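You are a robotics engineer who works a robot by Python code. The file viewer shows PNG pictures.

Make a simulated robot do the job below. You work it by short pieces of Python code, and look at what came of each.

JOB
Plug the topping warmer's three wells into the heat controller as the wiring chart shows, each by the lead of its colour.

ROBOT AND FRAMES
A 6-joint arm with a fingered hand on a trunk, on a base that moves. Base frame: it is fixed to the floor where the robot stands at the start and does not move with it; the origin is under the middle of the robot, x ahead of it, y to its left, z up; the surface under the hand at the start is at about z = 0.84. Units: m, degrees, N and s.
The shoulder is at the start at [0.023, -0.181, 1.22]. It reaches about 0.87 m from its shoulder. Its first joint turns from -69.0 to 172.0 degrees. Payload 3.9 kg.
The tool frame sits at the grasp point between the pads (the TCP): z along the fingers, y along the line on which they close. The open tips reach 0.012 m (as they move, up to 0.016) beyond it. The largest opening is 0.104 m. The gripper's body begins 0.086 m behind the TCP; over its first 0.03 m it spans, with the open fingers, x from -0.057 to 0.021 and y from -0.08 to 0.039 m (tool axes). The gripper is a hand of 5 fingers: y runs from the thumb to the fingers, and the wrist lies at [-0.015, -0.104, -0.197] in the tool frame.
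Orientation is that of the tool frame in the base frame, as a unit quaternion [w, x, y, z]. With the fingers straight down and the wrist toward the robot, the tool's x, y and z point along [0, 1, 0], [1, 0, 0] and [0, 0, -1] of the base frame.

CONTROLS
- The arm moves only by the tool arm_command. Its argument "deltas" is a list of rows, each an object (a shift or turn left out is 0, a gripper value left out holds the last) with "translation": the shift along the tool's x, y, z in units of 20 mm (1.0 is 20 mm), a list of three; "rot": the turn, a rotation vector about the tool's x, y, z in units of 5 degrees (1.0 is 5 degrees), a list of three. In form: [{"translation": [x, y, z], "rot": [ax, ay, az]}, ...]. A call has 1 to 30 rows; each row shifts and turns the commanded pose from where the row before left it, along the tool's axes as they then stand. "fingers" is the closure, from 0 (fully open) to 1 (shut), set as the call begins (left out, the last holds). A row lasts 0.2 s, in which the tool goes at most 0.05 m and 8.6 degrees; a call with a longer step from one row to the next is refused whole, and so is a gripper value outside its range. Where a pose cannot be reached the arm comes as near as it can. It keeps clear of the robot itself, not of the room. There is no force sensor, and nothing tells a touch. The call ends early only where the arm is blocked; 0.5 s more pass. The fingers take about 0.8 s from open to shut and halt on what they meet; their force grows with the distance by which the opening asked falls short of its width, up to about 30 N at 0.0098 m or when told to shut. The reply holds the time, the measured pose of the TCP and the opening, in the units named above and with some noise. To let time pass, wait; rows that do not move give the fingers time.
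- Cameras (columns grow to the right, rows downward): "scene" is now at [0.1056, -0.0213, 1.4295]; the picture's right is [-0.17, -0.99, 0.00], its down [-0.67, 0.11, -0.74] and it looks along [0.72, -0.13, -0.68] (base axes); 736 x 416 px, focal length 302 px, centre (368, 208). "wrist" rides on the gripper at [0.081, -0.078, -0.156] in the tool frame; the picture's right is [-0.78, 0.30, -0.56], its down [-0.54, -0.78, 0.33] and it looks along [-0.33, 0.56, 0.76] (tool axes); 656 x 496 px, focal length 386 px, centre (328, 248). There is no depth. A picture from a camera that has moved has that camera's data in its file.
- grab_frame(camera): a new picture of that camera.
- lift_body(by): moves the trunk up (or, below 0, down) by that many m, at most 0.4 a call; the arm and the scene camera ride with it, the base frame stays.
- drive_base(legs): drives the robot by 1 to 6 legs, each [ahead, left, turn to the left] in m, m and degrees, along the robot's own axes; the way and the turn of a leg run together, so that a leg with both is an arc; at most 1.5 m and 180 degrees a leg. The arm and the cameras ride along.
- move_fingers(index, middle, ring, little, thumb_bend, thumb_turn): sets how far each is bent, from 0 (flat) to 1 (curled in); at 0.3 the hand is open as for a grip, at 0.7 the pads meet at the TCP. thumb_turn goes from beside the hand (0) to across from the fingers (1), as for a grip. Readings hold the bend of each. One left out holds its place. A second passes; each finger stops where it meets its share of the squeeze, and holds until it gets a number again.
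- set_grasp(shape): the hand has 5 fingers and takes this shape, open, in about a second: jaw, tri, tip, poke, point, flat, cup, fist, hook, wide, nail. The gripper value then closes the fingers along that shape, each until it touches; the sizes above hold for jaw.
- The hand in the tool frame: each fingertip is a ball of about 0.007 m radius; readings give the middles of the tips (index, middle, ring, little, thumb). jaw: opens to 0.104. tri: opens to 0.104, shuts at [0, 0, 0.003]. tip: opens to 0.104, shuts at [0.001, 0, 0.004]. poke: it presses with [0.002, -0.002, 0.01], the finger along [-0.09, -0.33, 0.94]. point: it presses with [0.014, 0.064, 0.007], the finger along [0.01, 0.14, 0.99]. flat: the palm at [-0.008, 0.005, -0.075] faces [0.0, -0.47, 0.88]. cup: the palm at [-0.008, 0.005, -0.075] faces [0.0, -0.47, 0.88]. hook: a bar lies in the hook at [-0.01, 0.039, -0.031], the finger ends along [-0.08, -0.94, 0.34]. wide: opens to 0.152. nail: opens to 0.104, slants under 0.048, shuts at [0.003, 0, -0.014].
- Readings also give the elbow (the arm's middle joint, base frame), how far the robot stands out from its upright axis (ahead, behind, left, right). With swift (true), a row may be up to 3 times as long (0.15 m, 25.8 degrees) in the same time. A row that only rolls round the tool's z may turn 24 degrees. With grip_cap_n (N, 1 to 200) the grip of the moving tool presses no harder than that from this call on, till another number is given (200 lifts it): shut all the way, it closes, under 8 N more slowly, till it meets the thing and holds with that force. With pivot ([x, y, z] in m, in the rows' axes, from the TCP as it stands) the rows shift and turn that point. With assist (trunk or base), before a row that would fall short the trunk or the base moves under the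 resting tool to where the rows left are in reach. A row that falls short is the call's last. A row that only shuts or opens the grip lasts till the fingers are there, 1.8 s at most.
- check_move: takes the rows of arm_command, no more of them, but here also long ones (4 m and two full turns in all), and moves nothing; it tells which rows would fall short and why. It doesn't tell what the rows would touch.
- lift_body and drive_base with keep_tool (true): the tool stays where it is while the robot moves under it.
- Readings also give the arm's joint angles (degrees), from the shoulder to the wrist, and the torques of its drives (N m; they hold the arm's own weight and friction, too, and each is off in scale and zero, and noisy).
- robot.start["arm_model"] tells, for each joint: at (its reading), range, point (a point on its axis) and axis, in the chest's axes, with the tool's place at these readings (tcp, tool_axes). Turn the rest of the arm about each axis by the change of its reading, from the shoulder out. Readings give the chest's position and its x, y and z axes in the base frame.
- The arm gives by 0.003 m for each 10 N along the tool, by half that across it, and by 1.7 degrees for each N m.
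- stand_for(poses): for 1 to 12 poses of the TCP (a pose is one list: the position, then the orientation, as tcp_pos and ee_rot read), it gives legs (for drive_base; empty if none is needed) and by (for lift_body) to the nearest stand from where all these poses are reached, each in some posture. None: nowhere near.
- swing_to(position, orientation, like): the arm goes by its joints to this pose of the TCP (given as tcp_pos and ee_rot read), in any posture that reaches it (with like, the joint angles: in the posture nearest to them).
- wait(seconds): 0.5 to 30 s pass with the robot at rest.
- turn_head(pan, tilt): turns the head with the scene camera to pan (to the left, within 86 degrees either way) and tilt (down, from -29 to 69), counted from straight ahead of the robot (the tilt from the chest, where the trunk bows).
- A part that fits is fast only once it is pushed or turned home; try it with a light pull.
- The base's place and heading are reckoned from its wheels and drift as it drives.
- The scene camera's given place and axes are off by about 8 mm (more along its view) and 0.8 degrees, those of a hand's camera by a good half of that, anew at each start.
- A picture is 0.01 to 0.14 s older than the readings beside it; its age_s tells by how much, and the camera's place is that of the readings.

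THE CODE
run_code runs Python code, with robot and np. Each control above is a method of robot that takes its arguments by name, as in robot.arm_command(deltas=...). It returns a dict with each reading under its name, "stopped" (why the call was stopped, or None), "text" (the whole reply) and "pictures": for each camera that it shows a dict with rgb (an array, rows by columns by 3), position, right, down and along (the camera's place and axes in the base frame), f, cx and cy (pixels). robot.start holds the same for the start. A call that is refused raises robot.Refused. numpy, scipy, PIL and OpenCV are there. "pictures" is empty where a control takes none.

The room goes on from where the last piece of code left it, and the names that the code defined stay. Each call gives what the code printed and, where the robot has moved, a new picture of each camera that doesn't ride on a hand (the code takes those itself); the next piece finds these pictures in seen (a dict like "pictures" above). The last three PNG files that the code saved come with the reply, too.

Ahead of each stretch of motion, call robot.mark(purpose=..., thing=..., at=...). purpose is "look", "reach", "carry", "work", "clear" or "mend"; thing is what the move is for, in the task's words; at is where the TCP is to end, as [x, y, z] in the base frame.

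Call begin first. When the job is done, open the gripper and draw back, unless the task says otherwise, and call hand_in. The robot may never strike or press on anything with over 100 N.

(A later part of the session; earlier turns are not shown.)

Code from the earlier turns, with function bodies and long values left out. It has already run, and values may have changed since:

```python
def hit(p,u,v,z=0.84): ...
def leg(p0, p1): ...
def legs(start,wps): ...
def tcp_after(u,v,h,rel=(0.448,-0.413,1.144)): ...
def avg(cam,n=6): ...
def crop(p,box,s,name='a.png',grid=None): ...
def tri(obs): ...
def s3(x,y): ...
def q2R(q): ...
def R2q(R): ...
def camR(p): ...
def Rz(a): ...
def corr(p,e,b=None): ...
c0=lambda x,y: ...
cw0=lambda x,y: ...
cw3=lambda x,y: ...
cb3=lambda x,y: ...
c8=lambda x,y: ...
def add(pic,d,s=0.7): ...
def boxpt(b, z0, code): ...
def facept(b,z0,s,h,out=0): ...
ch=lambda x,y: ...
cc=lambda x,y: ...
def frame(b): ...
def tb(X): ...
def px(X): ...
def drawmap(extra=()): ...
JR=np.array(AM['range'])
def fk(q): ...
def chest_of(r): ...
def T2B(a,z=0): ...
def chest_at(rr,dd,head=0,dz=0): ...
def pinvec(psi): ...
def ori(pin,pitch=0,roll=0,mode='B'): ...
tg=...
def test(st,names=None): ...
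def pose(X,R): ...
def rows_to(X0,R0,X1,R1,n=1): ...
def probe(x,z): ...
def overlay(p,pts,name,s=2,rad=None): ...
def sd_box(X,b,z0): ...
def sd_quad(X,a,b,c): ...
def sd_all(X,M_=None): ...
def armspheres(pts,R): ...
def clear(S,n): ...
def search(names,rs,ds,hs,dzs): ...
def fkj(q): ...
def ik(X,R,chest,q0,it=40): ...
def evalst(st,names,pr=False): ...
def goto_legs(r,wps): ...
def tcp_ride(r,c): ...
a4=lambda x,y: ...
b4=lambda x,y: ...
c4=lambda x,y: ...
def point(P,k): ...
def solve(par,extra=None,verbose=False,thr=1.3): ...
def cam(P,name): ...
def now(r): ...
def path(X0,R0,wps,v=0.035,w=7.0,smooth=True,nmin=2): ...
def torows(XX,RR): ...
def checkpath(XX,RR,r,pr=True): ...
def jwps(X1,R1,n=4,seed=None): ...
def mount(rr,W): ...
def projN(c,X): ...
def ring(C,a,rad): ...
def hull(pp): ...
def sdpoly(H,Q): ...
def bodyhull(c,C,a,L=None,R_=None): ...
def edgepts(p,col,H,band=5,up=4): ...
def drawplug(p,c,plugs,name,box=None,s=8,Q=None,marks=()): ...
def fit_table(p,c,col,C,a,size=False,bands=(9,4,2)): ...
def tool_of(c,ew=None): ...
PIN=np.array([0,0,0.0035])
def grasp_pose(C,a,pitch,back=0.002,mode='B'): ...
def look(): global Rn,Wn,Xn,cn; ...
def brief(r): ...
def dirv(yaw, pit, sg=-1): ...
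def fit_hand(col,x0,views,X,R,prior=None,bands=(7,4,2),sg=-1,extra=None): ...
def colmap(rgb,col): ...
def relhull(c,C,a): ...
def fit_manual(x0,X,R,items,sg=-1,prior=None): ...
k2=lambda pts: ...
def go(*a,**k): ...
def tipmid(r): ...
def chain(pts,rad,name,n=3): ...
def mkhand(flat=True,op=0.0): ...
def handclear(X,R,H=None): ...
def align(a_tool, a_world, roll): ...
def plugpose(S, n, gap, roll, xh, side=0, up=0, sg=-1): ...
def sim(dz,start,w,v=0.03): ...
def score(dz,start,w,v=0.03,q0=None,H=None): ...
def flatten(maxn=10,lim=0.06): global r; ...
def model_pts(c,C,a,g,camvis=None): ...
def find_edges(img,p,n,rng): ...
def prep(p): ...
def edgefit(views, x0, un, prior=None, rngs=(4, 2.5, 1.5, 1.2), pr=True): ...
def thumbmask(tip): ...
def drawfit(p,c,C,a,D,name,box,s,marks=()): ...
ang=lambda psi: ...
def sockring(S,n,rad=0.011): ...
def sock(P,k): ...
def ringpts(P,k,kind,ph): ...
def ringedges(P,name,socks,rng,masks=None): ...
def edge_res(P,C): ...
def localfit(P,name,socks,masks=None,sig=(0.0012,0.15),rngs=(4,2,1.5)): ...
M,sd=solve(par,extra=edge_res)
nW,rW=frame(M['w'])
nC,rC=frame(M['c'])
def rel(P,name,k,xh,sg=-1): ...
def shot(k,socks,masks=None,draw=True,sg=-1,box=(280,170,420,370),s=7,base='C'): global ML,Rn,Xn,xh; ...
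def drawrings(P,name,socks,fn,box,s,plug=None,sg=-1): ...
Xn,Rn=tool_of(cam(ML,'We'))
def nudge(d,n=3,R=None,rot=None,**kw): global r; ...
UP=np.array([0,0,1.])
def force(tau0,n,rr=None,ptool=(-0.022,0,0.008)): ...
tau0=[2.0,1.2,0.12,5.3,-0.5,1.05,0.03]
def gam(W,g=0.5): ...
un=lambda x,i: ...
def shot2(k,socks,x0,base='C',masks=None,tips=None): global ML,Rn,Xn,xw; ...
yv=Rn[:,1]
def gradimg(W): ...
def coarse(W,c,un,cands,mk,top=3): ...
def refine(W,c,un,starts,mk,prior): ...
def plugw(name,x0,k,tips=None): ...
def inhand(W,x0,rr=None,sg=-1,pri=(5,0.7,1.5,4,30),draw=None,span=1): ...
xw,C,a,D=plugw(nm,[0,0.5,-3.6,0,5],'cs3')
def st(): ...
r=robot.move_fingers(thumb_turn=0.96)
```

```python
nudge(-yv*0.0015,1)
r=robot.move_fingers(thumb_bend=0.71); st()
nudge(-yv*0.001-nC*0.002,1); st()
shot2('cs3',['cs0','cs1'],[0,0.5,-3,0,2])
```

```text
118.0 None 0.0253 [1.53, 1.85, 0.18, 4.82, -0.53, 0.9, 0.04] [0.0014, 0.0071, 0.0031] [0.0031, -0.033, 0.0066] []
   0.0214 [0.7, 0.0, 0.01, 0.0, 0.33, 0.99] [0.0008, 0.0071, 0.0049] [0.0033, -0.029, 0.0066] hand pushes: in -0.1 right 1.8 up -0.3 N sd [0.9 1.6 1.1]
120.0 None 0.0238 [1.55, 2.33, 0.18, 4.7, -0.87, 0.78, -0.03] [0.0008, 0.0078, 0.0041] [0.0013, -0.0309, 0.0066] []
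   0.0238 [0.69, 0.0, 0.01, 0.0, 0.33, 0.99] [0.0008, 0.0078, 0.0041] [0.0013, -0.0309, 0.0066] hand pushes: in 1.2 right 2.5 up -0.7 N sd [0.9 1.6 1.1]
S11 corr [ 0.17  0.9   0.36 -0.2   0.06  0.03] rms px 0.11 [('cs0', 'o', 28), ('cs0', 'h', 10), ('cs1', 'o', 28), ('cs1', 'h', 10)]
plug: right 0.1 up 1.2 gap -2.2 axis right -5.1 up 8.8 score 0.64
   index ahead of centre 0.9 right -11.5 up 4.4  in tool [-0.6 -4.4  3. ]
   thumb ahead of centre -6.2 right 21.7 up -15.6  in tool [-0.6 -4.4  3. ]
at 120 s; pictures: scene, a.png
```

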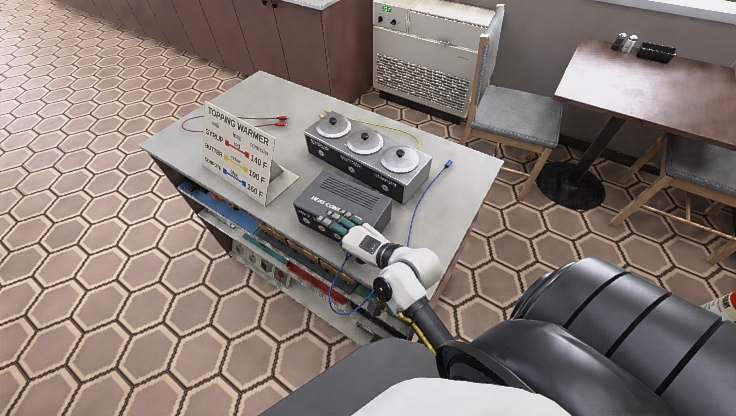

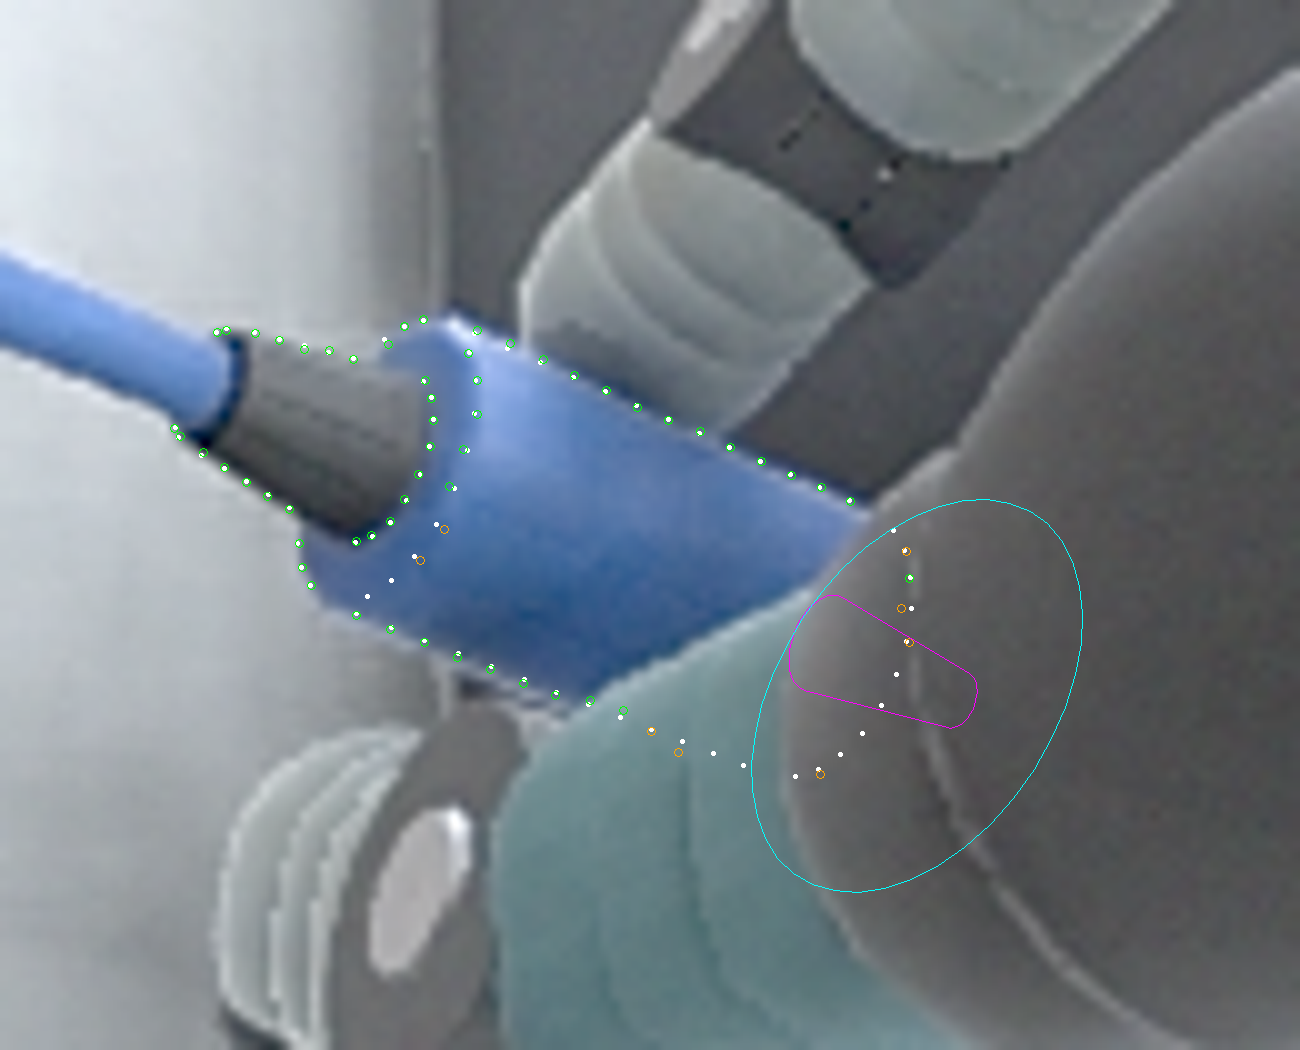

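```python
HC=mkhand(False); HCo=mkhand(False,0.008)
xg=np.array([-3.,0,4.5,0,0])
for pit,roll in((30,0),(35,0),(35,10),(40,0),(45,0)):
    xg[4]=pit; xg[2]=4+3*np.tan(np.radians(pit)); X,R=plugpose(point(M,'cs3'),nC,-0.0095,roll,xg); print(pit,roll,handclear(X,R,HC))
xg[4]=38; xg[2]=6.3
tg['c160p']=plugpose(point(M,'cs3'),nC,-0.005,0,xg); tg['c160q']=plugpose(point(M,'cs3'),nC,0.03,0,xg,up=0.04)
Pn=avg('scene',1); b1n=hit(corr(Pn,M['es']),449,163,.849); print('b1',tb(b1n))
tg['b1n']=grasp_pose(b1n,pinvec(12),10); tg['compote']=plugpose(point(M,'ws2'),nW,0.0,27,np.array([-3,0,4.5,0,10.]))
print(r['chest position'],chest_at(0.622,-0.31,65,0.12)[0])
for st_ in[(0.622,-0.31,65,0.12),(0.622,-0.31,80,0.12),(0.622,-0.31,90,0.12),(0.622,-0.40,65,0.12),(0.56,-0.36,65,0.12),(0.52,-0.33,60,0.12),(0.52,-0.32,65,0.12)]:
    print(st_); evalst(st_,['c160p','c160q','b1n','compote'],pr=True)
```

```text
30 0 {'camera': ('table', 157), 'flange': ('ctrl', 78), 'index': ('ctrl', 11), 'little': ('ctrl', -2), 'middle': ('ctrl', 19), 'palm': ('ctrl', 39), 'ring': ('ctrl', 5), 'thumb': ('ctrl', 10)}
35 0 {'camera': ('table', 152), 'flange': ('ctrl', 83), 'index': ('ctrl', 11), 'little': ('ctrl', 2), 'middle': ('ctrl', 23), 'palm': ('ctrl', 43), 'ring': ('ctrl', 9), 'thumb': ('ctrl', 10)}
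35 10 {'camera': ('table', 141), 'flange': ('ctrl', 82), 'index': ('ctrl', 11), 'little': ('ctrl', 4), 'middle': ('ctrl', 23), 'palm': ('ctrl', 43), 'ring': ('ctrl', 9), 'thumb': ('ctrl', 10)}
40 0 {'camera': ('table', 148), 'flange': ('ctrl', 87), 'index': ('ctrl', 12), 'little': ('ctrl', 7), 'middle': ('ctrl', 26), 'palm': ('ctrl', 47), 'ring': ('ctrl', 14), 'thumb': ('ctrl', 11)}
45 0 {'camera': ('table', 143), 'flange': ('ctrl', 93), 'index': ('ctrl', 12), 'little': ('ctrl', 12), 'middle': ('ctrl', 30), 'palm': ('ctrl', 52), 'ring': ('ctrl', 19), 'thumb': ('ctrl', 11)}
b1 [0.41   0.4852]
[1.4019, 0.2582, 1.3429] [1.3916 0.2511 1.3411]
(0.622, -0.31, 65, 0.12)
 c160p     e= 17.3 [-13. -23.   0. 114. -26. -44. -50.] (0.09, 'ctrl', 'wrist')
 c160q     e=106.2 [-15. -23.   0. 123. -28. -48. -65.] (0.12, 'ctrl', 'wrist')
 b1n       e= 58.1 [ 50.  39.   0.  19.  57. -46. -70.] (0.092, 'warmer', 'wrist')
 compote   e=  0.0 [ -1.  30.   0.  95.  48. -28. -30.] (0.049, 'ctrl', 'wrist')
(0.622, -0.31, 80, 0.12)
 c160p     e=  0.0 [-21. -10.   0. 119. -32. -48. -22.] (0.096, 'ctrl', 'wrist')
 c160q     e=  4.9 [-21. -23.   0. 126. -35. -50. -36.] (0.145, 'ctrl', 'wrist')
 b1n       e= 12.2 [ 34.  55.   0.  18.  81. -47. -74.] (0.087, 'warmer', 'wrist')
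 compote   e= 19.0 [-25.  46.   0.  92.  -1.  -4.  39.] (0.044, 'ctrl', 'wrist')
(0.622, -0.31, 90, 0.12)
 c160p     e=  0.0 [-29.   2.   0. 121. -36. -52.  -1.] (0.096, 'ctrl', 'wrist')
 c160q     e=  0.1 [-28. -12.   0. 129. -38. -54. -16.] (0.147, 'ctrl', 'wrist')
 b1n       e=  2.1 [  8.  64.   0.  23. 109. -42. -75.] (0.092, 'warmer', 'wrist')
 compote   e=  0.0 [-52.  75.   0.  82. -96. -30. 172.] (0.049, 'ctrl', 'wrist')
(0.622, -0.4, 65, 0.12)
 c160p     e=  0.0 [ -7.  -5.   0. 110. -15. -51. -40.] (0.096, 'ctrl', 'wrist')
 c160q     e=  0.1 [ -8. -14.   0. 119. -19. -57. -47.] (0.147, 'ctrl', 'wrist')
 b1n       e= 93.7 [ 60.  39.   0.   5.  57. -38. -80.] (0.093, 'warmer', 'wrist')
 compote   e=  0.0 [ 11.  37.   0.  78.  74. -30. -51.] (0.049, 'ctrl', 'wrist')
(0.56, -0.36, 65, 0.12)
 c160p     e=  0.0 [-20.  -9.   0. 121. -16. -48. -43.] (0.096, 'ctrl', 'wrist')
 c160q     e=  0.0 [-21. -22.   0. 130. -18. -53. -56.] (0.147, 'ctrl', 'wrist')
 b1n       e= 62.8 [ 36.  45.   0.  35.  65. -50. -67.] (0.074, 'warmer', 'wrist')
 compote   e=  0.0 [ -8.  44.   0.  93.  70. -20. -39.] (0.049, 'ctrl', 'wrist')
(0.52, -0.33, 60, 0.12)
 c160p     e=  0.0 [-25. -18.   0. 126. -12. -45. -58.] (0.096, 'ctrl', 'wrist')
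 c160q     e= 61.3 [-27. -23.   0. 135. -12. -50. -75.] (0.133, 'ctrl', 'wrist')
 b1n       e= 46.9 [ 41.  43.   0.  31.  64. -53. -72.] (0.073, 'warmer', 'wrist')
 compote   e=  0.0 [-11.  42.   0. 100.  67. -21. -39.] (0.049, 'ctrl', 'wrist')
(0.52, -0.32, 65, 0.12)
 c160p     e=  0.0 [-29. -17.   0. 127. -16. -43. -50.] (0.096, 'ctrl', 'wrist')
 c160q     e= 56.1 [-31. -23.   0. 136. -15. -47. -70.] (0.133, 'ctrl', 'wrist')
 b1n       e= 17.2 [ 28.  49.   0.  39.  73. -51. -67.] (0.085, 'warmer', 'wrist')
 compote   e=  0.0 [-21.  47.   0. 103.  55. -10. -22.] (0.049, 'ctrl', 'wrist')
at 120 s; pictures: none, as the robot has not moved
```

```python
import inspect
print({k:v for k,v in r.items() if k not in('pictures','text')})
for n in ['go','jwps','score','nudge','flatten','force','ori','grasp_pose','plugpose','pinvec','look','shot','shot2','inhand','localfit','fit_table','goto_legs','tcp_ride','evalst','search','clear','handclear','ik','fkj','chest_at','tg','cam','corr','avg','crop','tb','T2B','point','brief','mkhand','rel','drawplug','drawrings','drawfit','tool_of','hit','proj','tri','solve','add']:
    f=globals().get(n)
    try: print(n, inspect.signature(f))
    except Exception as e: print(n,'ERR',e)
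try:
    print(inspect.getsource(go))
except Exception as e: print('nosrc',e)
from PIL import Image
a=robot.grab_frame(camera='scene'); b=robot.grab_frame(camera='wrist')
Image.fromarray(a['pictures']['scene']['rgb']).resize((1472,832),Image.LANCZOS).save('s.png')
Image.fromarray(b['pictures']['wrist']['rgb']).resize((1312,992),Image.LANCZOS).save('w.png')
```

```text
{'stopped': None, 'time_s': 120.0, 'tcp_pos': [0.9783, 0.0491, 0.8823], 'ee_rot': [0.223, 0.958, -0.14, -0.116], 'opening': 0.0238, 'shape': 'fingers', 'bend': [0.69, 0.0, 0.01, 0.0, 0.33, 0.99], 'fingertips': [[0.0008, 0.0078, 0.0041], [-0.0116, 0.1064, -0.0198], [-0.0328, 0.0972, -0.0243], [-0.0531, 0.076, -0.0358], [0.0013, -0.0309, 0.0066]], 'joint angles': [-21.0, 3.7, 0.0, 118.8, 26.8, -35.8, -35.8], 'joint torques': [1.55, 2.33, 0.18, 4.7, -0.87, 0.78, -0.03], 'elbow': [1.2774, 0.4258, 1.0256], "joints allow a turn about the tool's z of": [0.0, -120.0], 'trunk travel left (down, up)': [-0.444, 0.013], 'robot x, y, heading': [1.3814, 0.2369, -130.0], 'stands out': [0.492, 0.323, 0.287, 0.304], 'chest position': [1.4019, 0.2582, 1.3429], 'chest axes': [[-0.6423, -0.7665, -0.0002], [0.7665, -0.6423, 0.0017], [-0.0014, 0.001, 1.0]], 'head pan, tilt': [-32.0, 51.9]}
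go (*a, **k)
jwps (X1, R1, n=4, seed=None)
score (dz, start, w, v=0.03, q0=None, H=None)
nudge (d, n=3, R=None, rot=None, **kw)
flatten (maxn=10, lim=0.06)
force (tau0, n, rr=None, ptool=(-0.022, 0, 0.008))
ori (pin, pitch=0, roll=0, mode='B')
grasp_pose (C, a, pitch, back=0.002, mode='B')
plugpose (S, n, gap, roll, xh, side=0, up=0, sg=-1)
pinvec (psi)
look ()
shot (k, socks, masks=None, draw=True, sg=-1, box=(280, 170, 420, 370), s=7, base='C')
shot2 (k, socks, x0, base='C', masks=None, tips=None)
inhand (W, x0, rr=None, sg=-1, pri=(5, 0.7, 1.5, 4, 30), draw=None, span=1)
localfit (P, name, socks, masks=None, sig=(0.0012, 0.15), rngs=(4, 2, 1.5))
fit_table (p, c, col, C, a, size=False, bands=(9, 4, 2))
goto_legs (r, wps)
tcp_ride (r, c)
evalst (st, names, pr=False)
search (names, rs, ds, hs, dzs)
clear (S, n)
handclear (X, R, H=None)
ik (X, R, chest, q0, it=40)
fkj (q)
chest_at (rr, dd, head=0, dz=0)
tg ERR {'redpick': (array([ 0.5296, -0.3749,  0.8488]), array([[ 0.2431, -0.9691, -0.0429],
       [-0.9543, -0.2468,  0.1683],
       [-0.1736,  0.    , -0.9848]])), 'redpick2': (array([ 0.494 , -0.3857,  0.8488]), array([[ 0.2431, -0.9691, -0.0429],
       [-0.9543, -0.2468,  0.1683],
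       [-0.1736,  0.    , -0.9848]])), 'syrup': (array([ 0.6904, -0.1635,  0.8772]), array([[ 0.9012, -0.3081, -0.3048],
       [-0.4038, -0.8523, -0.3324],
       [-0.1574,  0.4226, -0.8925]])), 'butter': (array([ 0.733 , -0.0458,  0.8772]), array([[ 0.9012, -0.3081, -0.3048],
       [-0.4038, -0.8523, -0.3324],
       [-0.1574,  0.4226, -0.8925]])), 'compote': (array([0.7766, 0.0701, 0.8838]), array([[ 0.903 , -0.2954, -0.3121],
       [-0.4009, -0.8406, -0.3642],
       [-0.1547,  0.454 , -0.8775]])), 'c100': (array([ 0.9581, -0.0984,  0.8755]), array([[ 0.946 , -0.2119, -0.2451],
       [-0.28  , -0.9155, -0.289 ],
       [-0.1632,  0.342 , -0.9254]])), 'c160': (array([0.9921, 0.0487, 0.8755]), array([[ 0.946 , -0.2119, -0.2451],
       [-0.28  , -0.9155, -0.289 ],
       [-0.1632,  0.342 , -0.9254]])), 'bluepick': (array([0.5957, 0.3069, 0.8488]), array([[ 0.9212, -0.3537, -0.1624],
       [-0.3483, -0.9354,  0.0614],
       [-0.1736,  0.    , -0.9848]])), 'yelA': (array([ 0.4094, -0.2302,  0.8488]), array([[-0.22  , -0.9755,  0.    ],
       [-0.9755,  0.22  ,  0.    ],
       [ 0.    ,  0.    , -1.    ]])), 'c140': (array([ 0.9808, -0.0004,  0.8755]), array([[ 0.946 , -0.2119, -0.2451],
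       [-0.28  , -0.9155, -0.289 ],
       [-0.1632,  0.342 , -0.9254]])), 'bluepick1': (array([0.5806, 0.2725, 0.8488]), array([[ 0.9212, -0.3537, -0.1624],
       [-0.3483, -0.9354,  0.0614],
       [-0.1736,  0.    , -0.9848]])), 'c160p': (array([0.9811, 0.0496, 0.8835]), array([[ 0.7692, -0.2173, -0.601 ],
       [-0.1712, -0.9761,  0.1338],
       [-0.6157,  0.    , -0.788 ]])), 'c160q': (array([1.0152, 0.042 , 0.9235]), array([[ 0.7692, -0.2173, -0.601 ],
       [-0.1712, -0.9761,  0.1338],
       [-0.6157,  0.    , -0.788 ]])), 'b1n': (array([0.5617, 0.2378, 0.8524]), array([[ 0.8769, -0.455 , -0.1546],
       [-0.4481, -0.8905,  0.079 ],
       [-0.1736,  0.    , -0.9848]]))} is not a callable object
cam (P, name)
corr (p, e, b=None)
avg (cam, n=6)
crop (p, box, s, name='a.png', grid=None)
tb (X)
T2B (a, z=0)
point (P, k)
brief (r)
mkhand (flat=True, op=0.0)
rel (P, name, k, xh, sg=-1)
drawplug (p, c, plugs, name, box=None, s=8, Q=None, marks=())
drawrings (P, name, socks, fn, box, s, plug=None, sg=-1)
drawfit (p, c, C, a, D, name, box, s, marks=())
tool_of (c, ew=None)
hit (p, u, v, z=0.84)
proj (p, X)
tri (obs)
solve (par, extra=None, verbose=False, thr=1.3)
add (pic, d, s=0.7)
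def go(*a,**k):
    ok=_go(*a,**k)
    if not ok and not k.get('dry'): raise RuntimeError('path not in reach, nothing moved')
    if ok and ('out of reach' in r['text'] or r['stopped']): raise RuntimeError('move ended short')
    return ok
at 120 s; pictures: s.png, w.png
```

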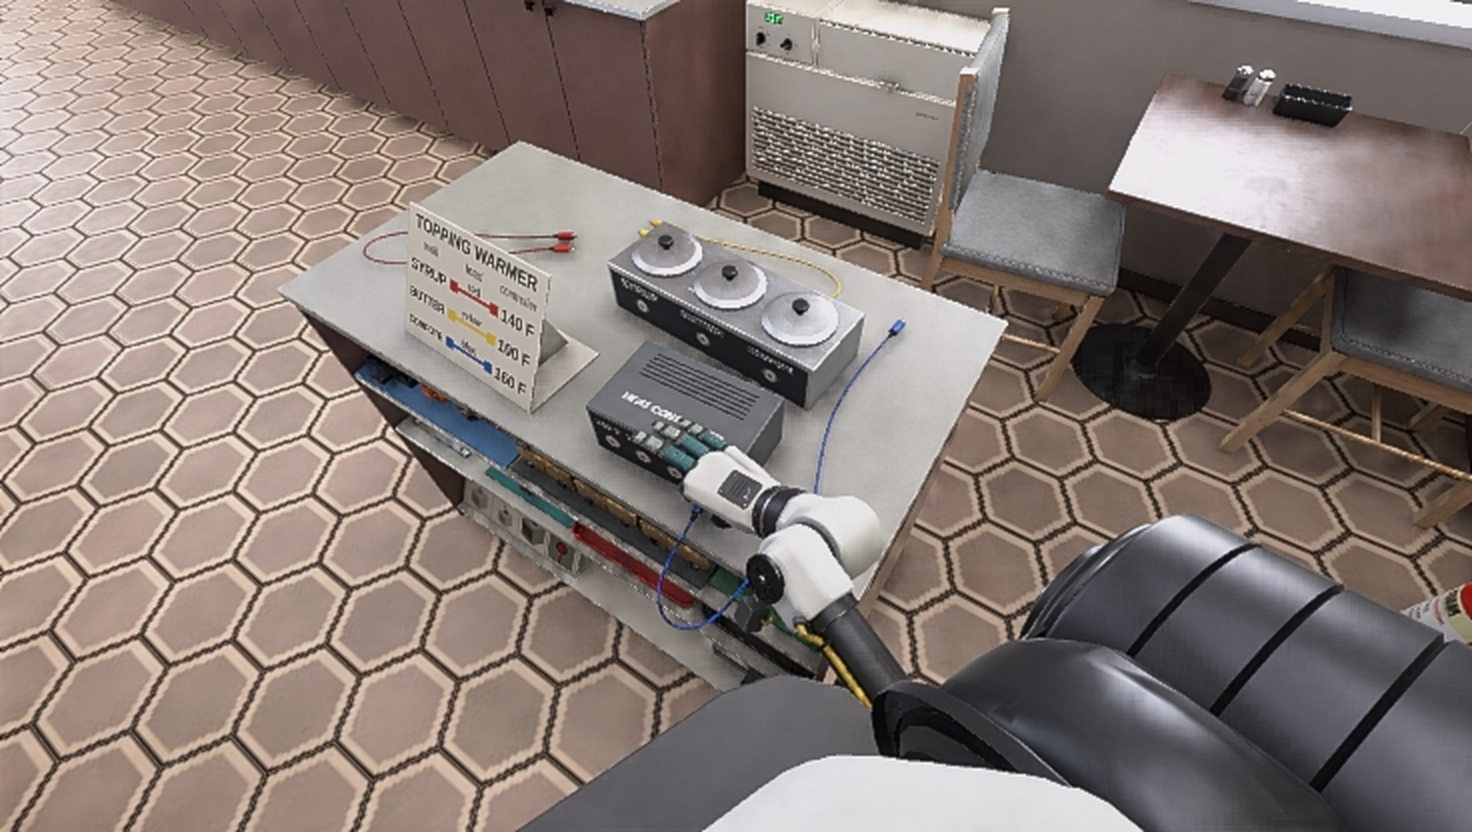

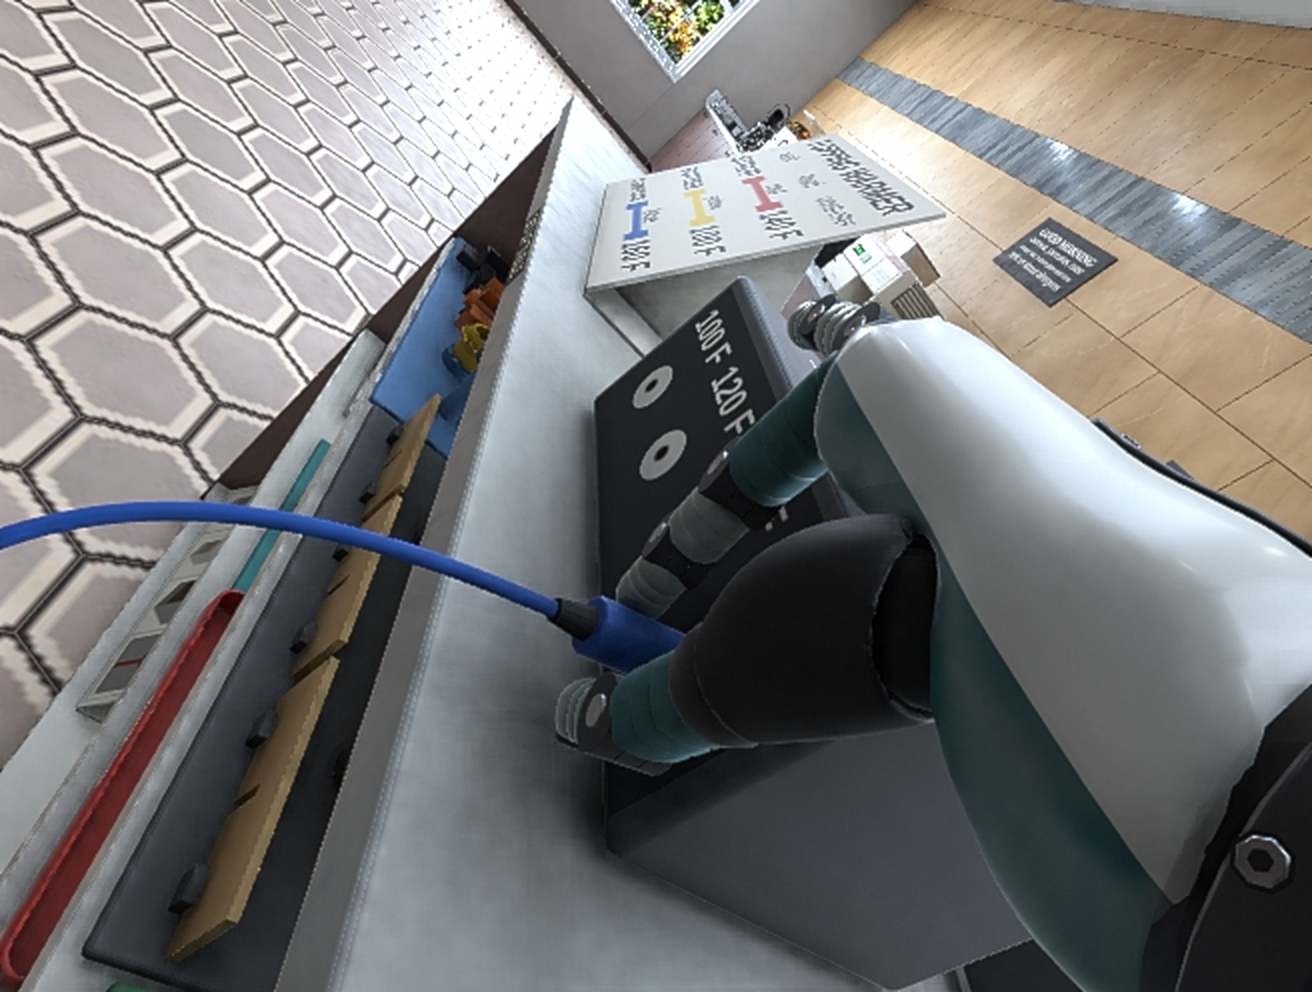

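```python
print(JR)
S3,n3,rt3=sock(M,'cs3')
Cp=S3+n3*(0.014+0.007)
for st in [(0.622,-0.31,65,0.12),(0.622,-0.31,65,0.03),(0.622,-0.31,65,-0.05),(0.622,-0.35,65,0.12),(0.622,-0.35,65,0.03),(0.622,-0.40,65,0.12),(0.622,-0.40,65,0.03),(0.622,-0.31,80,0.12),(0.622,-0.31,90,0.12),(0.622,-0.31,90,0.03)]:
    for pitch,roll in((34,0),(38,0),(38,-15),(38,15)):
        R=ori(-n3,pitch,roll); X=Cp+n3*0.003-R@PIN
        q,e,pts=ik(X,R,chest_at(*st),r['joint angles'],80)
        print(st,pitch,roll,q.round(),'e %.1f'%e,clear(*armspheres(pts,R)))
for pitch,roll in((30,0),(34,0),(38,0),(38,-15),(38,15),(42,0)):
    R=ori(-n3,pitch,roll); X=S3+n3*(0.014+0.003)-R@PIN; print(pitch,roll,handclear(X,R,HC))
```

```text
[[ -66.  170.]
 [ -23.  147.]
 [   0.    0.]
 [   2.  144.]
 [-164.  164.]
 [-115.  115.]
 [-172.  172.]]
(0.622, -0.31, 65, 0.12) 34 0 [-12. -23.   0. 115. -22. -50. -50.] e 6.4 (0.091, 'ctrl', 'wrist')
(0.622, -0.31, 65, 0.12) 38 0 [-14. -23.   0. 114. -27. -44. -50.] e 19.4 (0.09, 'ctrl', 'wrist')
(0.622, -0.31, 65, 0.12) 38 -15 [ -6. -23.   0. 108. -38. -58. -51.] e 38.2 (0.085, 'ctrl', 'wrist')
(0.622, -0.31, 65, 0.12) 38 15 [-20. -22.   0. 115. -14. -28. -49.] e 0.0 (0.099, 'ctrl', 'wrist')
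(0.622, -0.31, 65, 0.03) 34 0 [ -6. -23.   0. 129. -25. -66. -61.] e 62.0 (0.081, 'ctrl', 'wrist')
(0.622, -0.31, 65, 0.03) 38 0 [ -8. -23.   0. 128. -28. -60. -64.] e 79.7 (0.081, 'ctrl', 'wrist')
(0.622, -0.31, 65, 0.03) 38 -15 [  1. -23.   0. 121. -42. -72. -64.] e 96.2 (0.075, 'ctrl', 'wrist')
(0.622, -0.31, 65, 0.03) 38 15 [-17. -23.   0. 132. -12. -46. -63.] e 46.1 (0.089, 'ctrl', 'wrist')
(0.622, -0.31, 65, -0.05) 34 0 [  6. -23.   0. 137. -32. -83. -69.] e 100.2 (0.084, 'ctrl', 'wrist')
(0.622, -0.31, 65, -0.05) 38 0 [  4. -23.   0. 137. -34. -78. -73.] e 120.2 (0.085, 'ctrl', 'wrist')
(0.622, -0.31, 65, -0.05) 38 -15 [ 12. -23.   0. 128. -48. -86. -73.] e 129.7 (0.078, 'ctrl', 'wrist')
(0.622, -0.31, 65, -0.05) 38 15 [ -6. -23.   0. 143. -16. -65. -72.] e 91.0 (0.088, 'ctrl', 'wrist')
(0.622, -0.35, 65, 0.12) 34 0 [ -9. -14.   0. 114. -17. -53. -44.] e 0.0 (0.093, 'ctrl', 'wrist')
(0.622, -0.35, 65, 0.12) 38 0 [-10. -16.   0. 113. -22. -48. -45.] e 0.0 (0.097, 'ctrl', 'wrist')
(0.622, -0.35, 65, 0.12) 38 -15 [ -3. -19.   0. 107. -31. -63. -49.] e 0.1 (0.101, 'ctrl', 'wrist')
(0.622, -0.35, 65, 0.12) 38 15 [-17. -12.   0. 113. -13. -30. -39.] e 0.0 (0.099, 'ctrl', 'wrist')
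(0.622, -0.35, 65, 0.03) 34 0 [ -3. -19.   0. 127. -19. -70. -52.] e 0.0 (0.093, 'ctrl', 'wrist')
(0.622, -0.35, 65, 0.03) 38 0 [ -5. -22.   0. 126. -22. -65. -55.] e 0.0 (0.097, 'ctrl', 'wrist')
(0.622, -0.35, 65, 0.03) 38 -15 [  3. -23.   0. 119. -34. -77. -59.] e 12.1 (0.096, 'ctrl', 'wrist')
(0.622, -0.35, 65, 0.03) 38 15 [-14. -17.   0. 129. -11. -48. -49.] e 0.0 (0.099, 'ctrl', 'wrist')
(0.622, -0.4, 65, 0.12) 34 0 [ -6.  -3.   0. 112. -10. -55. -39.] e 0.0 (0.093, 'ctrl', 'wrist')
(0.622, -0.4, 65, 0.12) 38 0 [ -7.  -5.   0. 110. -15. -51. -40.] e 0.0 (0.097, 'ctrl', 'wrist')
(0.622, -0.4, 65, 0.12) 38 -15 [  1.  -9.   0. 106. -23. -66. -46.] e 0.0 (0.101, 'ctrl', 'wrist')
(0.622, -0.4, 65, 0.12) 38 15 [-14.  -1.   0. 110. -11. -31. -31.] e 0.1 (0.099, 'ctrl', 'wrist')
(0.622, -0.4, 65, 0.03) 34 0 [ -1.  -4.   0. 125.  -9. -73. -42.] e 0.0 (0.093, 'ctrl', 'wrist')
(0.622, -0.4, 65, 0.03) 38 0 [ -2.  -7.   0. 124. -14. -68. -45.] e 0.0 (0.097, 'ctrl', 'wrist')
(0.622, -0.4, 65, 0.03) 38 -15 [  7. -11.   0. 117. -23. -82. -53.] e 0.1 (0.1, 'ctrl', 'wrist')
(0.622, -0.4, 65, 0.03) 38 15 [-11.  -1.   0. 126.  -7. -49. -36.] e 0.0 (0.099, 'ctrl', 'wrist')
(0.622, -0.31, 80, 0.12) 34 0 [-21.  -8.   0. 121. -26. -52. -22.] e 0.0 (0.093, 'ctrl', 'wrist')
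(0.622, -0.31, 80, 0.12) 38 0 [-21. -10.   0. 119. -32. -48. -22.] e 0.0 (0.097, 'ctrl', 'wrist')
(0.622, -0.31, 80, 0.12) 38 -15 [-12. -12.   0. 116. -34. -66. -33.] e 0.0 (0.1, 'ctrl', 'wrist')
(0.622, -0.31, 80, 0.12) 38 15 [-29.  -5.   0. 114. -45. -27.   4.] e 0.1 (0.099, 'ctrl', 'wrist')
(0.622, -0.31, 90, 0.12) 34 0 [-29.   4.   0. 123. -30. -54.  -1.] e 0.0 (0.093, 'ctrl', 'wrist')
(0.622, -0.31, 90, 0.12) 38 0 [-29.   1.   0. 121. -36. -51.  -1.] e 0.0 (0.097, 'ctrl', 'wrist')
(0.622, -0.31, 90, 0.12) 38 -15 [-20.  -1.   0. 121. -30. -71. -17.] e 0.1 (0.1, 'ctrl', 'wrist')
(0.622, -0.31, 90, 0.12) 38 15 [-37.   7.   0. 115. -58. -34.  35.] e 0.0 (0.099, 'ctrl', 'wrist')
(0.622, -0.31, 90, 0.03) 34 0 [-26.   5.   0. 140. -24. -72. -11.] e 0.1 (0.093, 'ctrl', 'wrist')
(0.622, -0.31, 90, 0.03) 38 0 [-26.   0.   0. 138. -30. -68. -15.] e 0.0 (0.097, 'ctrl', 'wrist')
(0.622, -0.31, 90, 0.03) 38 -15 [-14.  -1.   0. 135. -29. -89. -28.] e 0.0 (0.1, 'ctrl', 'wrist')
(0.622, -0.31, 90, 0.03) 38 15 [-37.   5.   0. 134. -41. -45.  10.] e 0.0 (0.099, 'ctrl', 'wrist')
30 0 {'camera': ('table', 156), 'flange': ('ctrl', 77), 'index': ('ctrl', 11), 'little': ('ctrl', -3), 'middle': ('ctrl', 18), 'palm': ('ctrl', 38), 'ring': ('ctrl', 4), 'thumb': ('ctrl', 9)}
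34 0 {'camera': ('table', 152), 'flange': ('ctrl', 81), 'index': ('ctrl', 11), 'little': ('ctrl', 0), 'middle': ('ctrl', 21), 'palm': ('ctrl', 41), 'ring': ('ctrl', 7), 'thumb': ('ctrl', 9)}
38 0 {'camera': ('table', 148), 'flange': ('ctrl', 84), 'index': ('ctrl', 10), 'little': ('ctrl', 4), 'middle': ('ctrl', 24), 'palm': ('ctrl', 44), 'ring': ('ctrl', 11), 'thumb': ('ctrl', 9)}
38 -15 {'camera': ('table', 163), 'flange': ('ctrl', 88), 'index': ('ctrl', 10), 'little': ('ctrl', 1), 'middle': ('ctrl', 24), 'palm': ('ctrl', 40), 'ring': ('ctrl', 11), 'thumb': ('ctrl', 9)}
38 15 {'camera': ('table', 132), 'flange': ('ctrl', 85), 'index': ('ctrl', 10), 'little': ('ctrl', 6), 'middle': ('ctrl', 24), 'palm': ('ctrl', 44), 'ring': ('ctrl', 11), 'thumb': ('ctrl', 9)}
42 0 {'camera': ('table', 144), 'flange': ('ctrl', 88), 'index': ('ctrl', 10), 'little': ('ctrl', 8), 'middle': ('ctrl', 26), 'palm': ('ctrl', 48), 'ring': ('ctrl', 14), 'thumb': ('ctrl', 9)}
at 120 s; pictures: none, as the robot has not moved
```

```python
ch_=chest_of(r)
for pitch,roll in((38,15),(40,20),(40,25),(42,22)):
    R=ori(-n3,pitch,roll)
    for back,up in((0.017,0),(0.024,0),(0.024,0.02),(0.036,0.032)):
        X=S3+n3*back+UP*up-R@PIN
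        q,e,pts=ik(X,R,ch_,r['joint angles'],80); print(pitch,roll,back,up,q.round(),'e %.1f'%e)
    print(handclear(S3+n3*0.015-R@PIN,R,HC))
X0,R0=now(r); Rg=ori(-n3,40,22)
Xh=S3+n3*0.036+UP*0.034-Rg@PIN
wps=[(X0+R0@np.array([0,0.005,-0.003]),R0),(X0+R0@np.array([0,0.006,-0.02])+n3*0.004,ori(-n3,17,26)),(Xh,Rg)]
go(wps,v=0.012,w=5,dry=True)
```

```text
38 15 0.017 0 [-20. -18.   0. 112. -15. -28. -44.] e 0.0
38 15 0.024 0 [-21. -20.   0. 113. -16. -28. -45.] e 0.0
38 15 0.024 0.02 [-21. -22.   0. 117. -14. -32. -49.] e 0.0
38 15 0.036 0.032 [-21. -23.   0. 120. -13. -33. -54.] e 17.9
{'camera': ('table', 130), 'flange': ('ctrl', 84), 'index': ('ctrl', 8), 'little': ('ctrl', 4), 'middle': ('ctrl', 22), 'palm': ('ctrl', 43), 'ring': ('ctrl', 9), 'thumb': ('ctrl', 7)}
40 20 0.017 0 [-22. -18.   0. 110. -16. -19. -40.] e 0.0
40 20 0.024 0 [-23. -19.   0. 111. -16. -19. -42.] e 0.0
40 20 0.024 0.02 [-23. -21.   0. 115. -13. -23. -48.] e 0.0
40 20 0.036 0.032 [-24. -23.   0. 119. -10. -25. -54.] e 13.6
{'camera': ('table', 124), 'flange': ('ctrl', 87), 'index': ('ctrl', 8), 'little': ('ctrl', 6), 'middle': ('ctrl', 23), 'palm': ('ctrl', 43), 'ring': ('ctrl', 11), 'thumb': ('ctrl', 7)}
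40 25 0.017 0 [-23. -16.   0. 109. -15. -12. -38.] e 0.0
40 25 0.024 0 [-24. -18.   0. 109. -13. -12. -41.] e 0.0
40 25 0.024 0.02 [-24. -19.   0. 115.  -8. -17. -47.] e 0.0
40 25 0.036 0.032 [-25. -23.   0. 118.  -4. -19. -56.] e 3.6
{'camera': ('table', 119), 'flange': ('ctrl', 89), 'index': ('ctrl', 8), 'little': ('ctrl', 6), 'middle': ('ctrl', 23), 'palm': ('ctrl', 41), 'ring': ('ctrl', 11), 'thumb': ('ctrl', 7)}
42 22 0.017 0 [-23. -17.   0. 107. -24. -13. -33.] e 0.0
42 22 0.024 0 [-23. -19.   0. 108. -23. -13. -35.] e 0.0
42 22 0.024 0.02 [-24. -21.   0. 113. -15. -17. -45.] e 0.0
42 22 0.036 0.032 [-25. -23.   0. 117. -10. -20. -54.] e 14.9
{'camera': ('table', 122), 'flange': ('ctrl', 90), 'index': ('ctrl', 8), 'little': ('ctrl', 8), 'middle': ('ctrl', 24), 'palm': ('ctrl', 44), 'ring': ('ctrl', 13), 'thumb': ('ctrl', 7)}
rows 9 ikerr 10.7 arm (0.075, 'ctrl', 'wrist', 1) hand (0.01, 'ctrl', 'ring', 0) 
 qmin [-24. -23.   0. 118.  -8. -38. -55.] qmax [-21.   5.   0. 123.  28. -23. -36.] dqmax 6.0
would fall short: row 3, 4, 5, 6, 7, 8 (row 3: the arm would meet the robot's body; short by 0.009 m and 3.0 degrees; no clear posture reaches the last pose from here; it does with the base 0.1 m ahead and 0.0 to the left; it does with the tool turned by [-10.0, 6.0, 9.0] degrees about the base axes; with assist the robot looks for a place from which the rows are in reach)
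at 120 s; pictures: scene
```

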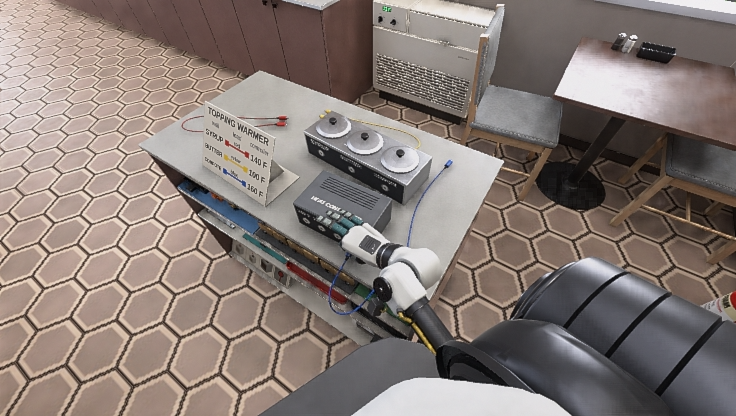

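```python
Sw2,nw,rtw=sock(M,'ws2')
Cb1=T2B((0.41,0.485),M['z'][0]+0.0071); ab1=pinvec(12)
def q_at(st,X,R,seeds=([10,40,0,70,40,-55,-20],[10,20,0,70,-20,-55,40],[-15,5,0,115,-20,-45,-30])):
    best=None
    for sd in seeds:
        q,e,pts=ik(X,R,chest_at(*st),sd,80)
        if e<1 and q[5]<0: return q.round().astype(int).tolist(),clear(*armspheres(pts,R))[0]
        if best is None or e<best: best=e
    return 'X%.0f'%best
for st in [(0.622,-0.31,65),(0.622,-0.31,75),(0.622,-0.31,85),(0.622,-0.31,95),(0.58,-0.315,75),(0.54,-0.32,65),(0.54,-0.32,75),(0.5,-0.32,65),(0.56,-0.36,65),(0.622,-0.42,65)]:
    print(st)
    R=ori(-n3,38,10)
    print('  cs3 ',q_at((*st,0.12),S3+n3*0.017-R@PIN,R),q_at((*st,0.12),S3+n3*0.036+UP*0.034-R@PIN,R))
    for dz in(0.03,-0.03):
        X,R=grasp_pose(Cb1,ab1,6,0.003); print('  pick',dz,q_at((*st,dz),X,R))
    R=ori(-nw,6,27); print('  ws2 ',q_at((*st,0.12),Sw2+nw*0.03-R@PIN,R))
```

```text
(0.622, -0.31, 65)
  cs3  ([-17, -22, 0, 115, -18, -34, -48], 0.092) X43
  pick 0.03 X2
  pick -0.03 ([48, 47, 0, 45, 55, -69, -49], 0.1)
  ws2  ([0, 32, 0, 95, 56, -29, -33], 0.05)
(0.622, -0.31, 75)
  cs3  ([-23, -11, 0, 116, -30, -33, -22], 0.092) ([-23, -20, 0, 124, -27, -38, -34], 0.125)
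  pick 0.03 ([25, 60, 0, 46, 76, -56, -49], 0.1)
  pick -0.03 ([18, 67, 0, 57, 81, -58, -40], 0.1)
  ws2  ([-17, 45, 0, 97, 43, -12, -6], 0.05)
(0.622, -0.31, 85)
  cs3  ([-30, 1, 0, 117, -42, -36, 7], 0.092) ([-30, -7, 0, 125, -38, -40, -7], 0.125)
  pick 0.03 ([-14, 79, 0, 50, 119, -39, -54], 0.1)
  pick -0.03 X27
  ws2  X0
(0.622, -0.31, 95)
  cs3  ([-40, 12, 0, 118, -51, -43, 33], 0.092) ([-39, 6, 0, 126, -48, -45, 21], 0.125)
  pick 0.03 X0
  pick -0.03 X18
  ws2  X45
(0.58, -0.315, 75)
  cs3  ([-30, -7, 0, 120, -30, -31, -17], 0.092) ([-31, -16, 0, 128, -25, -35, -32], 0.125)
  pick 0.03 ([14, 66, 0, 49, 88, -53, -51], 0.1)
  pick -0.03 ([3, 76, 0, 59, 98, -50, -43], 0.1)
  ws2  ([-26, 49, 0, 97, 29, -2, 12], 0.05)
(0.54, -0.32, 65)
  cs3  ([-30, -13, 0, 124, -11, -32, -44], 0.092) ([-31, -22, 0, 132, -8, -37, -57], 0.125)
  pick 0.03 ([39, 53, 0, 38, 68, -63, -61], 0.1)
  pick -0.03 ([33, 59, 0, 52, 71, -67, -50], 0.1)
  ws2  ([-16, 47, 0, 101, 69, -16, -32], 0.05)
(0.54, -0.32, 75)
  cs3  ([-38, -2, 0, 122, -34, -27, -7], 0.092) ([-39, -12, 0, 131, -25, -32, -26], 0.125)
  pick 0.03 ([5, 71, 0, 49, 100, -50, -56], 0.1)
  pick -0.03 ([-14, 86, 0, 57, 122, -43, -54], 0.1)
  ws2  X17
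(0.5, -0.32, 65)
  cs3  ([-37, -8, 0, 127, -11, -28, -39], 0.092) ([-39, -17, 0, 136, -6, -34, -53], 0.125)
  pick 0.03 ([30, 58, 0, 44, 77, -62, -60], 0.1)
  pick -0.03 ([23, 65, 0, 56, 82, -64, -51], 0.1)
  ws2  ([-26, 56, 0, 104, 80, -6, -36], 0.05)
(0.56, -0.36, 65)
  cs3  ([-24, -4, 0, 120, -12, -34, -35], 0.092) ([-25, -10, 0, 128, -11, -41, -43], 0.125)
  pick 0.03 X34
  pick -0.03 X14
  ws2  ([-7, 47, 0, 92, 82, -22, -46], 0.05)
(0.622, -0.42, 65)
  cs3  ([-10, 3, 0, 109, -9, -38, -31], 0.092) ([-11, 0, 0, 117, -9, -45, -35], 0.125)
  pick 0.03 X89
  pick -0.03 X78
  ws2  ([16, 39, 0, 69, 85, -36, -61], 0.05)
at 120 s; pictures: none, as the robot has not moved
```

```python
def bestq(st,X,R):
    for sd in ([10,40,0,70,40,-55,-20],[10,20,0,70,-20,-55,40],[-15,5,0,115,-20,-45,-30]):
        q,e,pts=ik(X,R,chest_at(*st),sd,60)
        if e<1 and q[5]<0: return q,clear(*armspheres(pts,R))[0]
    return None,None
def marg(q,c):
    if q is None: return -9
    lo=0 if q[0]<10 else -(q[0]-10)*0.4
    return min((q[1]-lo)/10,(75-q[1])/15,(q[3]-25)/15,(138-q[3])/10,(-q[5]-10)/15,(110+q[5])/15,(q[0]+60)/15,c/0.02,(150-abs(q[4]))/20)
Rc=ori(-n3,38,5); Rw=ori(-nw,6,27)
T3=[[(S3+n3*0.017-Rc@PIN,Rc),(S3+n3*0.036+UP*0.034-Rc@PIN,Rc)],[grasp_pose(Cb1,ab1,6,0.003)],[(Sw2+nw*0.03-Rw@PIN,Rw),(Sw2+nw*0.03+UP*0.1-Rw@PIN,Rw)]]
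out=[]
cands=[(0.557+0.315*np.sin(np.radians(a)),-0.315*np.cos(np.radians(a))) for a in(15,30,45,60,75,90)]+[(0.872,d) for d in(0.08,0.16,0.24)]
for a,d in cands:
    for h in range(50,121,10):
        sc=[]
        for T in T3:
            sc.append(max((min(marg(*bestq((a,d,h,dz),X,R)) for X,R in T),dz) for dz in(0.12,0.03)))
        out.append((round(min(s[0] for s in sc),2),round(a,3),round(d,3),h,[(round(float(s[0]),1),s[1]) for s in sc]))
out.sort(reverse=True)
for o in out[:14]: print(o)
print()
for o in sorted(out,key=lambda o:-min(o[4][1][0],o[4][2][0]))[:8]: print(o)
```

```text
(np.float64(-1.68), np.float64(0.83), np.float64(-0.158), 100, [(-1.7, 0.12), (0.7, 0.12), (0.7, 0.12)])
(np.float64(-1.97), np.float64(0.78), np.float64(-0.223), 90, [(-2.0, 0.12), (1.3, 0.12), (0.5, 0.12)])
(np.float64(-2.08), np.float64(0.872), np.float64(-0.0), 110, [(-2.1, 0.12), (-0.2, 0.12), (1.7, 0.12)])
(-9, 0.872, 0.24, 120, [(-9.0, 0.12), (1.9, 0.12), (-1.2, 0.12)])
(-9, 0.872, 0.24, 110, [(-9.0, 0.12), (2.2, 0.12), (-2.3, 0.12)])
(-9, 0.872, 0.24, 100, [(-9.0, 0.12), (1.0, 0.03), (-9.0, 0.12)])
(-9, 0.872, 0.24, 90, [(-9.0, 0.12), (-0.4, 0.12), (-9.0, 0.12)])
(-9, 0.872, 0.24, 80, [(-9.0, 0.12), (-1.5, 0.12), (-9.0, 0.12)])
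(-9, 0.872, 0.24, 70, [(-9.0, 0.12), (-9.0, 0.12), (-9.0, 0.12)])
(-9, 0.872, 0.24, 60, [(-9.0, 0.12), (-9.0, 0.12), (-9.0, 0.12)])
(-9, 0.872, 0.24, 50, [(-9.0, 0.12), (-9.0, 0.12), (-9.0, 0.12)])
(-9, 0.872, 0.16, 120, [(-9.0, 0.12), (0.2, 0.12), (0.3, 0.12)])
(-9, 0.872, 0.16, 110, [(-9.0, 0.12), (2.2, 0.12), (-1.1, 0.12)])
(-9, 0.872, 0.16, 100, [(-9.0, 0.12), (2.5, 0.12), (-2.3, 0.12)])

(-9, np.float64(0.83), np.float64(-0.158), 90, [(-9.0, 0.12), (1.7, 0.12), (2.0, 0.03)])
(-9, np.float64(0.78), np.float64(-0.223), 80, [(-9.0, 0.12), (1.7, 0.03), (2.0, 0.03)])
(-9, np.float64(0.78), np.float64(-0.223), 70, [(-9.0, 0.12), (1.6, 0.03), (1.4, 0.03)])
(-9, np.float64(0.83), np.float64(-0.158), 80, [(-9.0, 0.12), (2.2, 0.03), (1.2, 0.03)])
(-9, np.float64(0.861), np.float64(-0.082), 100, [(-9.0, 0.12), (1.1, 0.12), (1.7, 0.03)])
(-9, np.float64(0.861), np.float64(-0.082), 90, [(-9.0, 0.12), (2.2, 0.12), (1.0, 0.03)])
(-9, np.float64(0.714), np.float64(-0.273), 70, [(-9.0, 0.12), (1.0, 0.03), (2.1, 0.03)])
(-9, np.float64(0.639), np.float64(-0.304), 70, [(-9.0, 0.12), (0.9, 0.03), (0.9, 0.12)])
at 120 s; pictures: none, as the robot has not moved
```

```python
for st in [(0.714,-0.275,90),(0.714,-0.275,100),(0.75,-0.25,100),(0.78,-0.225,100),(0.78,-0.225,105),(0.78,-0.225,110),(0.80,-0.26,95),(0.78,-0.30,90),(0.74,-0.34,85),(0.70,-0.38,75),(0.622,-0.44,65)]:
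    for pitch,roll in((38,0),(38,10)):
        R=ori(-n3,pitch,roll)
        print(st,roll,q_at((*st,0.12),S3+n3*0.017-R@PIN,R),q_at((*st,0.12),S3+n3*0.036+UP*0.034-R@PIN,R))
```

```text
(0.714, -0.275, 90) 0 ([-12, -6, 0, 110, -38, -55, -9], 0.092) ([-11, -12, 0, 116, -40, -59, -16], 0.127)
(0.714, -0.275, 90) 10 ([-17, -4, 0, 109, -45, -42, 5], 0.092) ([-16, -11, 0, 116, -44, -46, -5], 0.125)
(0.714, -0.275, 100) 0 ([-20, 6, 0, 115, -37, -61, 7], 0.092) ([-18, 1, 0, 121, -38, -66, 0], 0.127)
(0.714, -0.275, 100) 10 ([-25, 7, 0, 113, -47, -50, 23], 0.092) ([-24, 1, 0, 119, -46, -53, 13], 0.125)
(0.75, -0.25, 100) 0 ([-12, 1, 0, 109, -39, -62, 4], 0.092) ([-10, -4, 0, 115, -41, -66, -3], 0.127)
(0.75, -0.25, 100) 10 ([-17, 2, 0, 108, -48, -50, 18], 0.092) ([-16, -4, 0, 114, -48, -54, 9], 0.125)
(0.78, -0.225, 100) 0 ([-6, -3, 0, 104, -43, -61, 2], 0.092) ([-4, -8, 0, 109, -45, -65, -4], 0.127)
(0.78, -0.225, 100) 10 ([-11, -3, 0, 104, -51, -50, 15], 0.092) ([-10, -8, 0, 109, -51, -54, 7], 0.125)
(0.78, -0.225, 105) 0 ([-10, 2, 0, 107, -40, -65, 8], 0.092) ([-7, -2, 0, 112, -42, -70, 2], 0.127)
(0.78, -0.225, 105) 10 ([-15, 3, 0, 106, -49, -54, 22], 0.092) ([-13, -2, 0, 112, -49, -58, 14], 0.125)
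(0.78, -0.225, 110) 0 ([-14, 8, 0, 110, -38, -69, 15], 0.092) ([-11, 4, 0, 115, -39, -74, 9], 0.127)
(0.78, -0.225, 110) 10 ([-19, 8, 0, 108, -48, -59, 28], 0.092) ([-17, 4, 0, 114, -48, -63, 21], 0.125)
(0.8, -0.26, 95) 0 ([0, -2, 0, 99, -38, -59, -2], 0.092) ([1, -6, 0, 104, -40, -64, -8], 0.127)
(0.8, -0.26, 95) 10 ([-5, -1, 0, 99, -45, -48, 10], 0.092) ([-4, -5, 0, 105, -45, -52, 3], 0.125)
(0.78, -0.3, 90) 0 ([0, 0, 0, 100, -34, -57, -7], 0.092) ([1, -4, 0, 106, -35, -62, -13], 0.127)
(0.78, -0.3, 90) 10 ([-6, 1, 0, 100, -40, -45, 5], 0.092) ([-5, -4, 0, 106, -39, -50, -3], 0.125)
(0.74, -0.34, 85) 0 ([-4, 2, 0, 104, -28, -55, -12], 0.092) ([-3, -2, 0, 110, -30, -61, -17], 0.127)
(0.74, -0.34, 85) 10 ([-9, 4, 0, 103, -34, -42, 0], 0.092) ([-8, -1, 0, 110, -33, -48, -8], 0.125)
(0.7, -0.38, 75) 0 ([-2, -1, 0, 104, -22, -52, -25], 0.092) ([-2, -5, 0, 110, -23, -58, -30], 0.127)
(0.7, -0.38, 75) 10 ([-7, 1, 0, 104, -23, -39, -16], 0.092) ([-7, -3, 0, 111, -23, -45, -22], 0.125)
(0.622, -0.44, 65) 0 ([-4, 5, 0, 107, -9, -51, -36], 0.092) ([-4, 1, 0, 114, -10, -58, -39], 0.127)
(0.622, -0.44, 65) 10 ([-9, 7, 0, 107, -6, -38, -29], 0.092) ([-10, 4, 0, 115, -7, -45, -32], 0.125)
at 120 s; pictures: none, as the robot has not moved
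```

```python
X0,R0=now(r)
Xup=X0+R0@np.array([0,0.005,0])+UP*0.04+rt3*0.004
wps=[(X0+R0@np.array([0,0.005,-0.004]),R0),(Xup,R0)]
robot.mark(purpose='mend',thing='blue lead plug at 160 F',at=list(map(float,Xup)))
go(wps,v=0.012,w=5)
shot2('cs3',['cs0','cs1','cs2','cs3'],list(xw),tips=False)
Image.fromarray(gam(Wn)['rgb']).resize((1312,992),Image.LANCZOS).save('w.png')
```

```text
rows 6 ikerr 0.1 arm (0.076, 'ctrl', 'wrist', 0) hand (0.01, 'ctrl', 'ring', 0) 
 qmin [-21.   4.   0. 118.  24. -41. -36.] qmax [-21.   5.   0. 125.  28. -35. -31.] dqmax 2.0
{'stopped': None, 'time_s': 121.7, 'tcp_pos': [0.9772, 0.0485, 0.9238], 'ee_rot': [0.223, 0.958, -0.14, -0.116], 'opening': 0.0085, 'bend': [0.7, 0.0, 0.01, 0.0, 0.81, 0.99], 'joint angles': [-20.5, 3.8, 0.0, 125.6, 23.0, -42.3, -31.0], 'joint torques': [2.67, 1.61, 0.23, 5.26, -0.48, 1.07, 0.05], 'chest position': [1.4015, 0.2586, 1.3429]}
!! ["joints allow a turn about the tool's z of: [0.0, -110.0]"]
 err mm [-0.9 -0.2 -0.8] deg [ 0.  0. -0.]
S12 corr [ 0.13  0.09 -0.12 -0.06  0.18  0.09] rms px 0.12 [('cs0', 'o', 28), ('cs0', 'h', 9), ('cs1', 'o', 28), ('cs1', 'h', 10), ('cs2', 'o', 28), ('cs2', 'h', 10), ('cs3', 'o', 14)]
plug: right 0.5 up 1.2 gap -2.2 axis right -0.5 up -0.1 score 0.60
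   index ahead of centre -1.5 right -9.0 up 41.5  in tool [  6.5 -21.   36.2]
   thumb ahead of centre -2.9 right 9.3 up 28.1  in tool [  6.5 -21.   36.2]
at 122 s; pictures: scene, a.png, w.png
```

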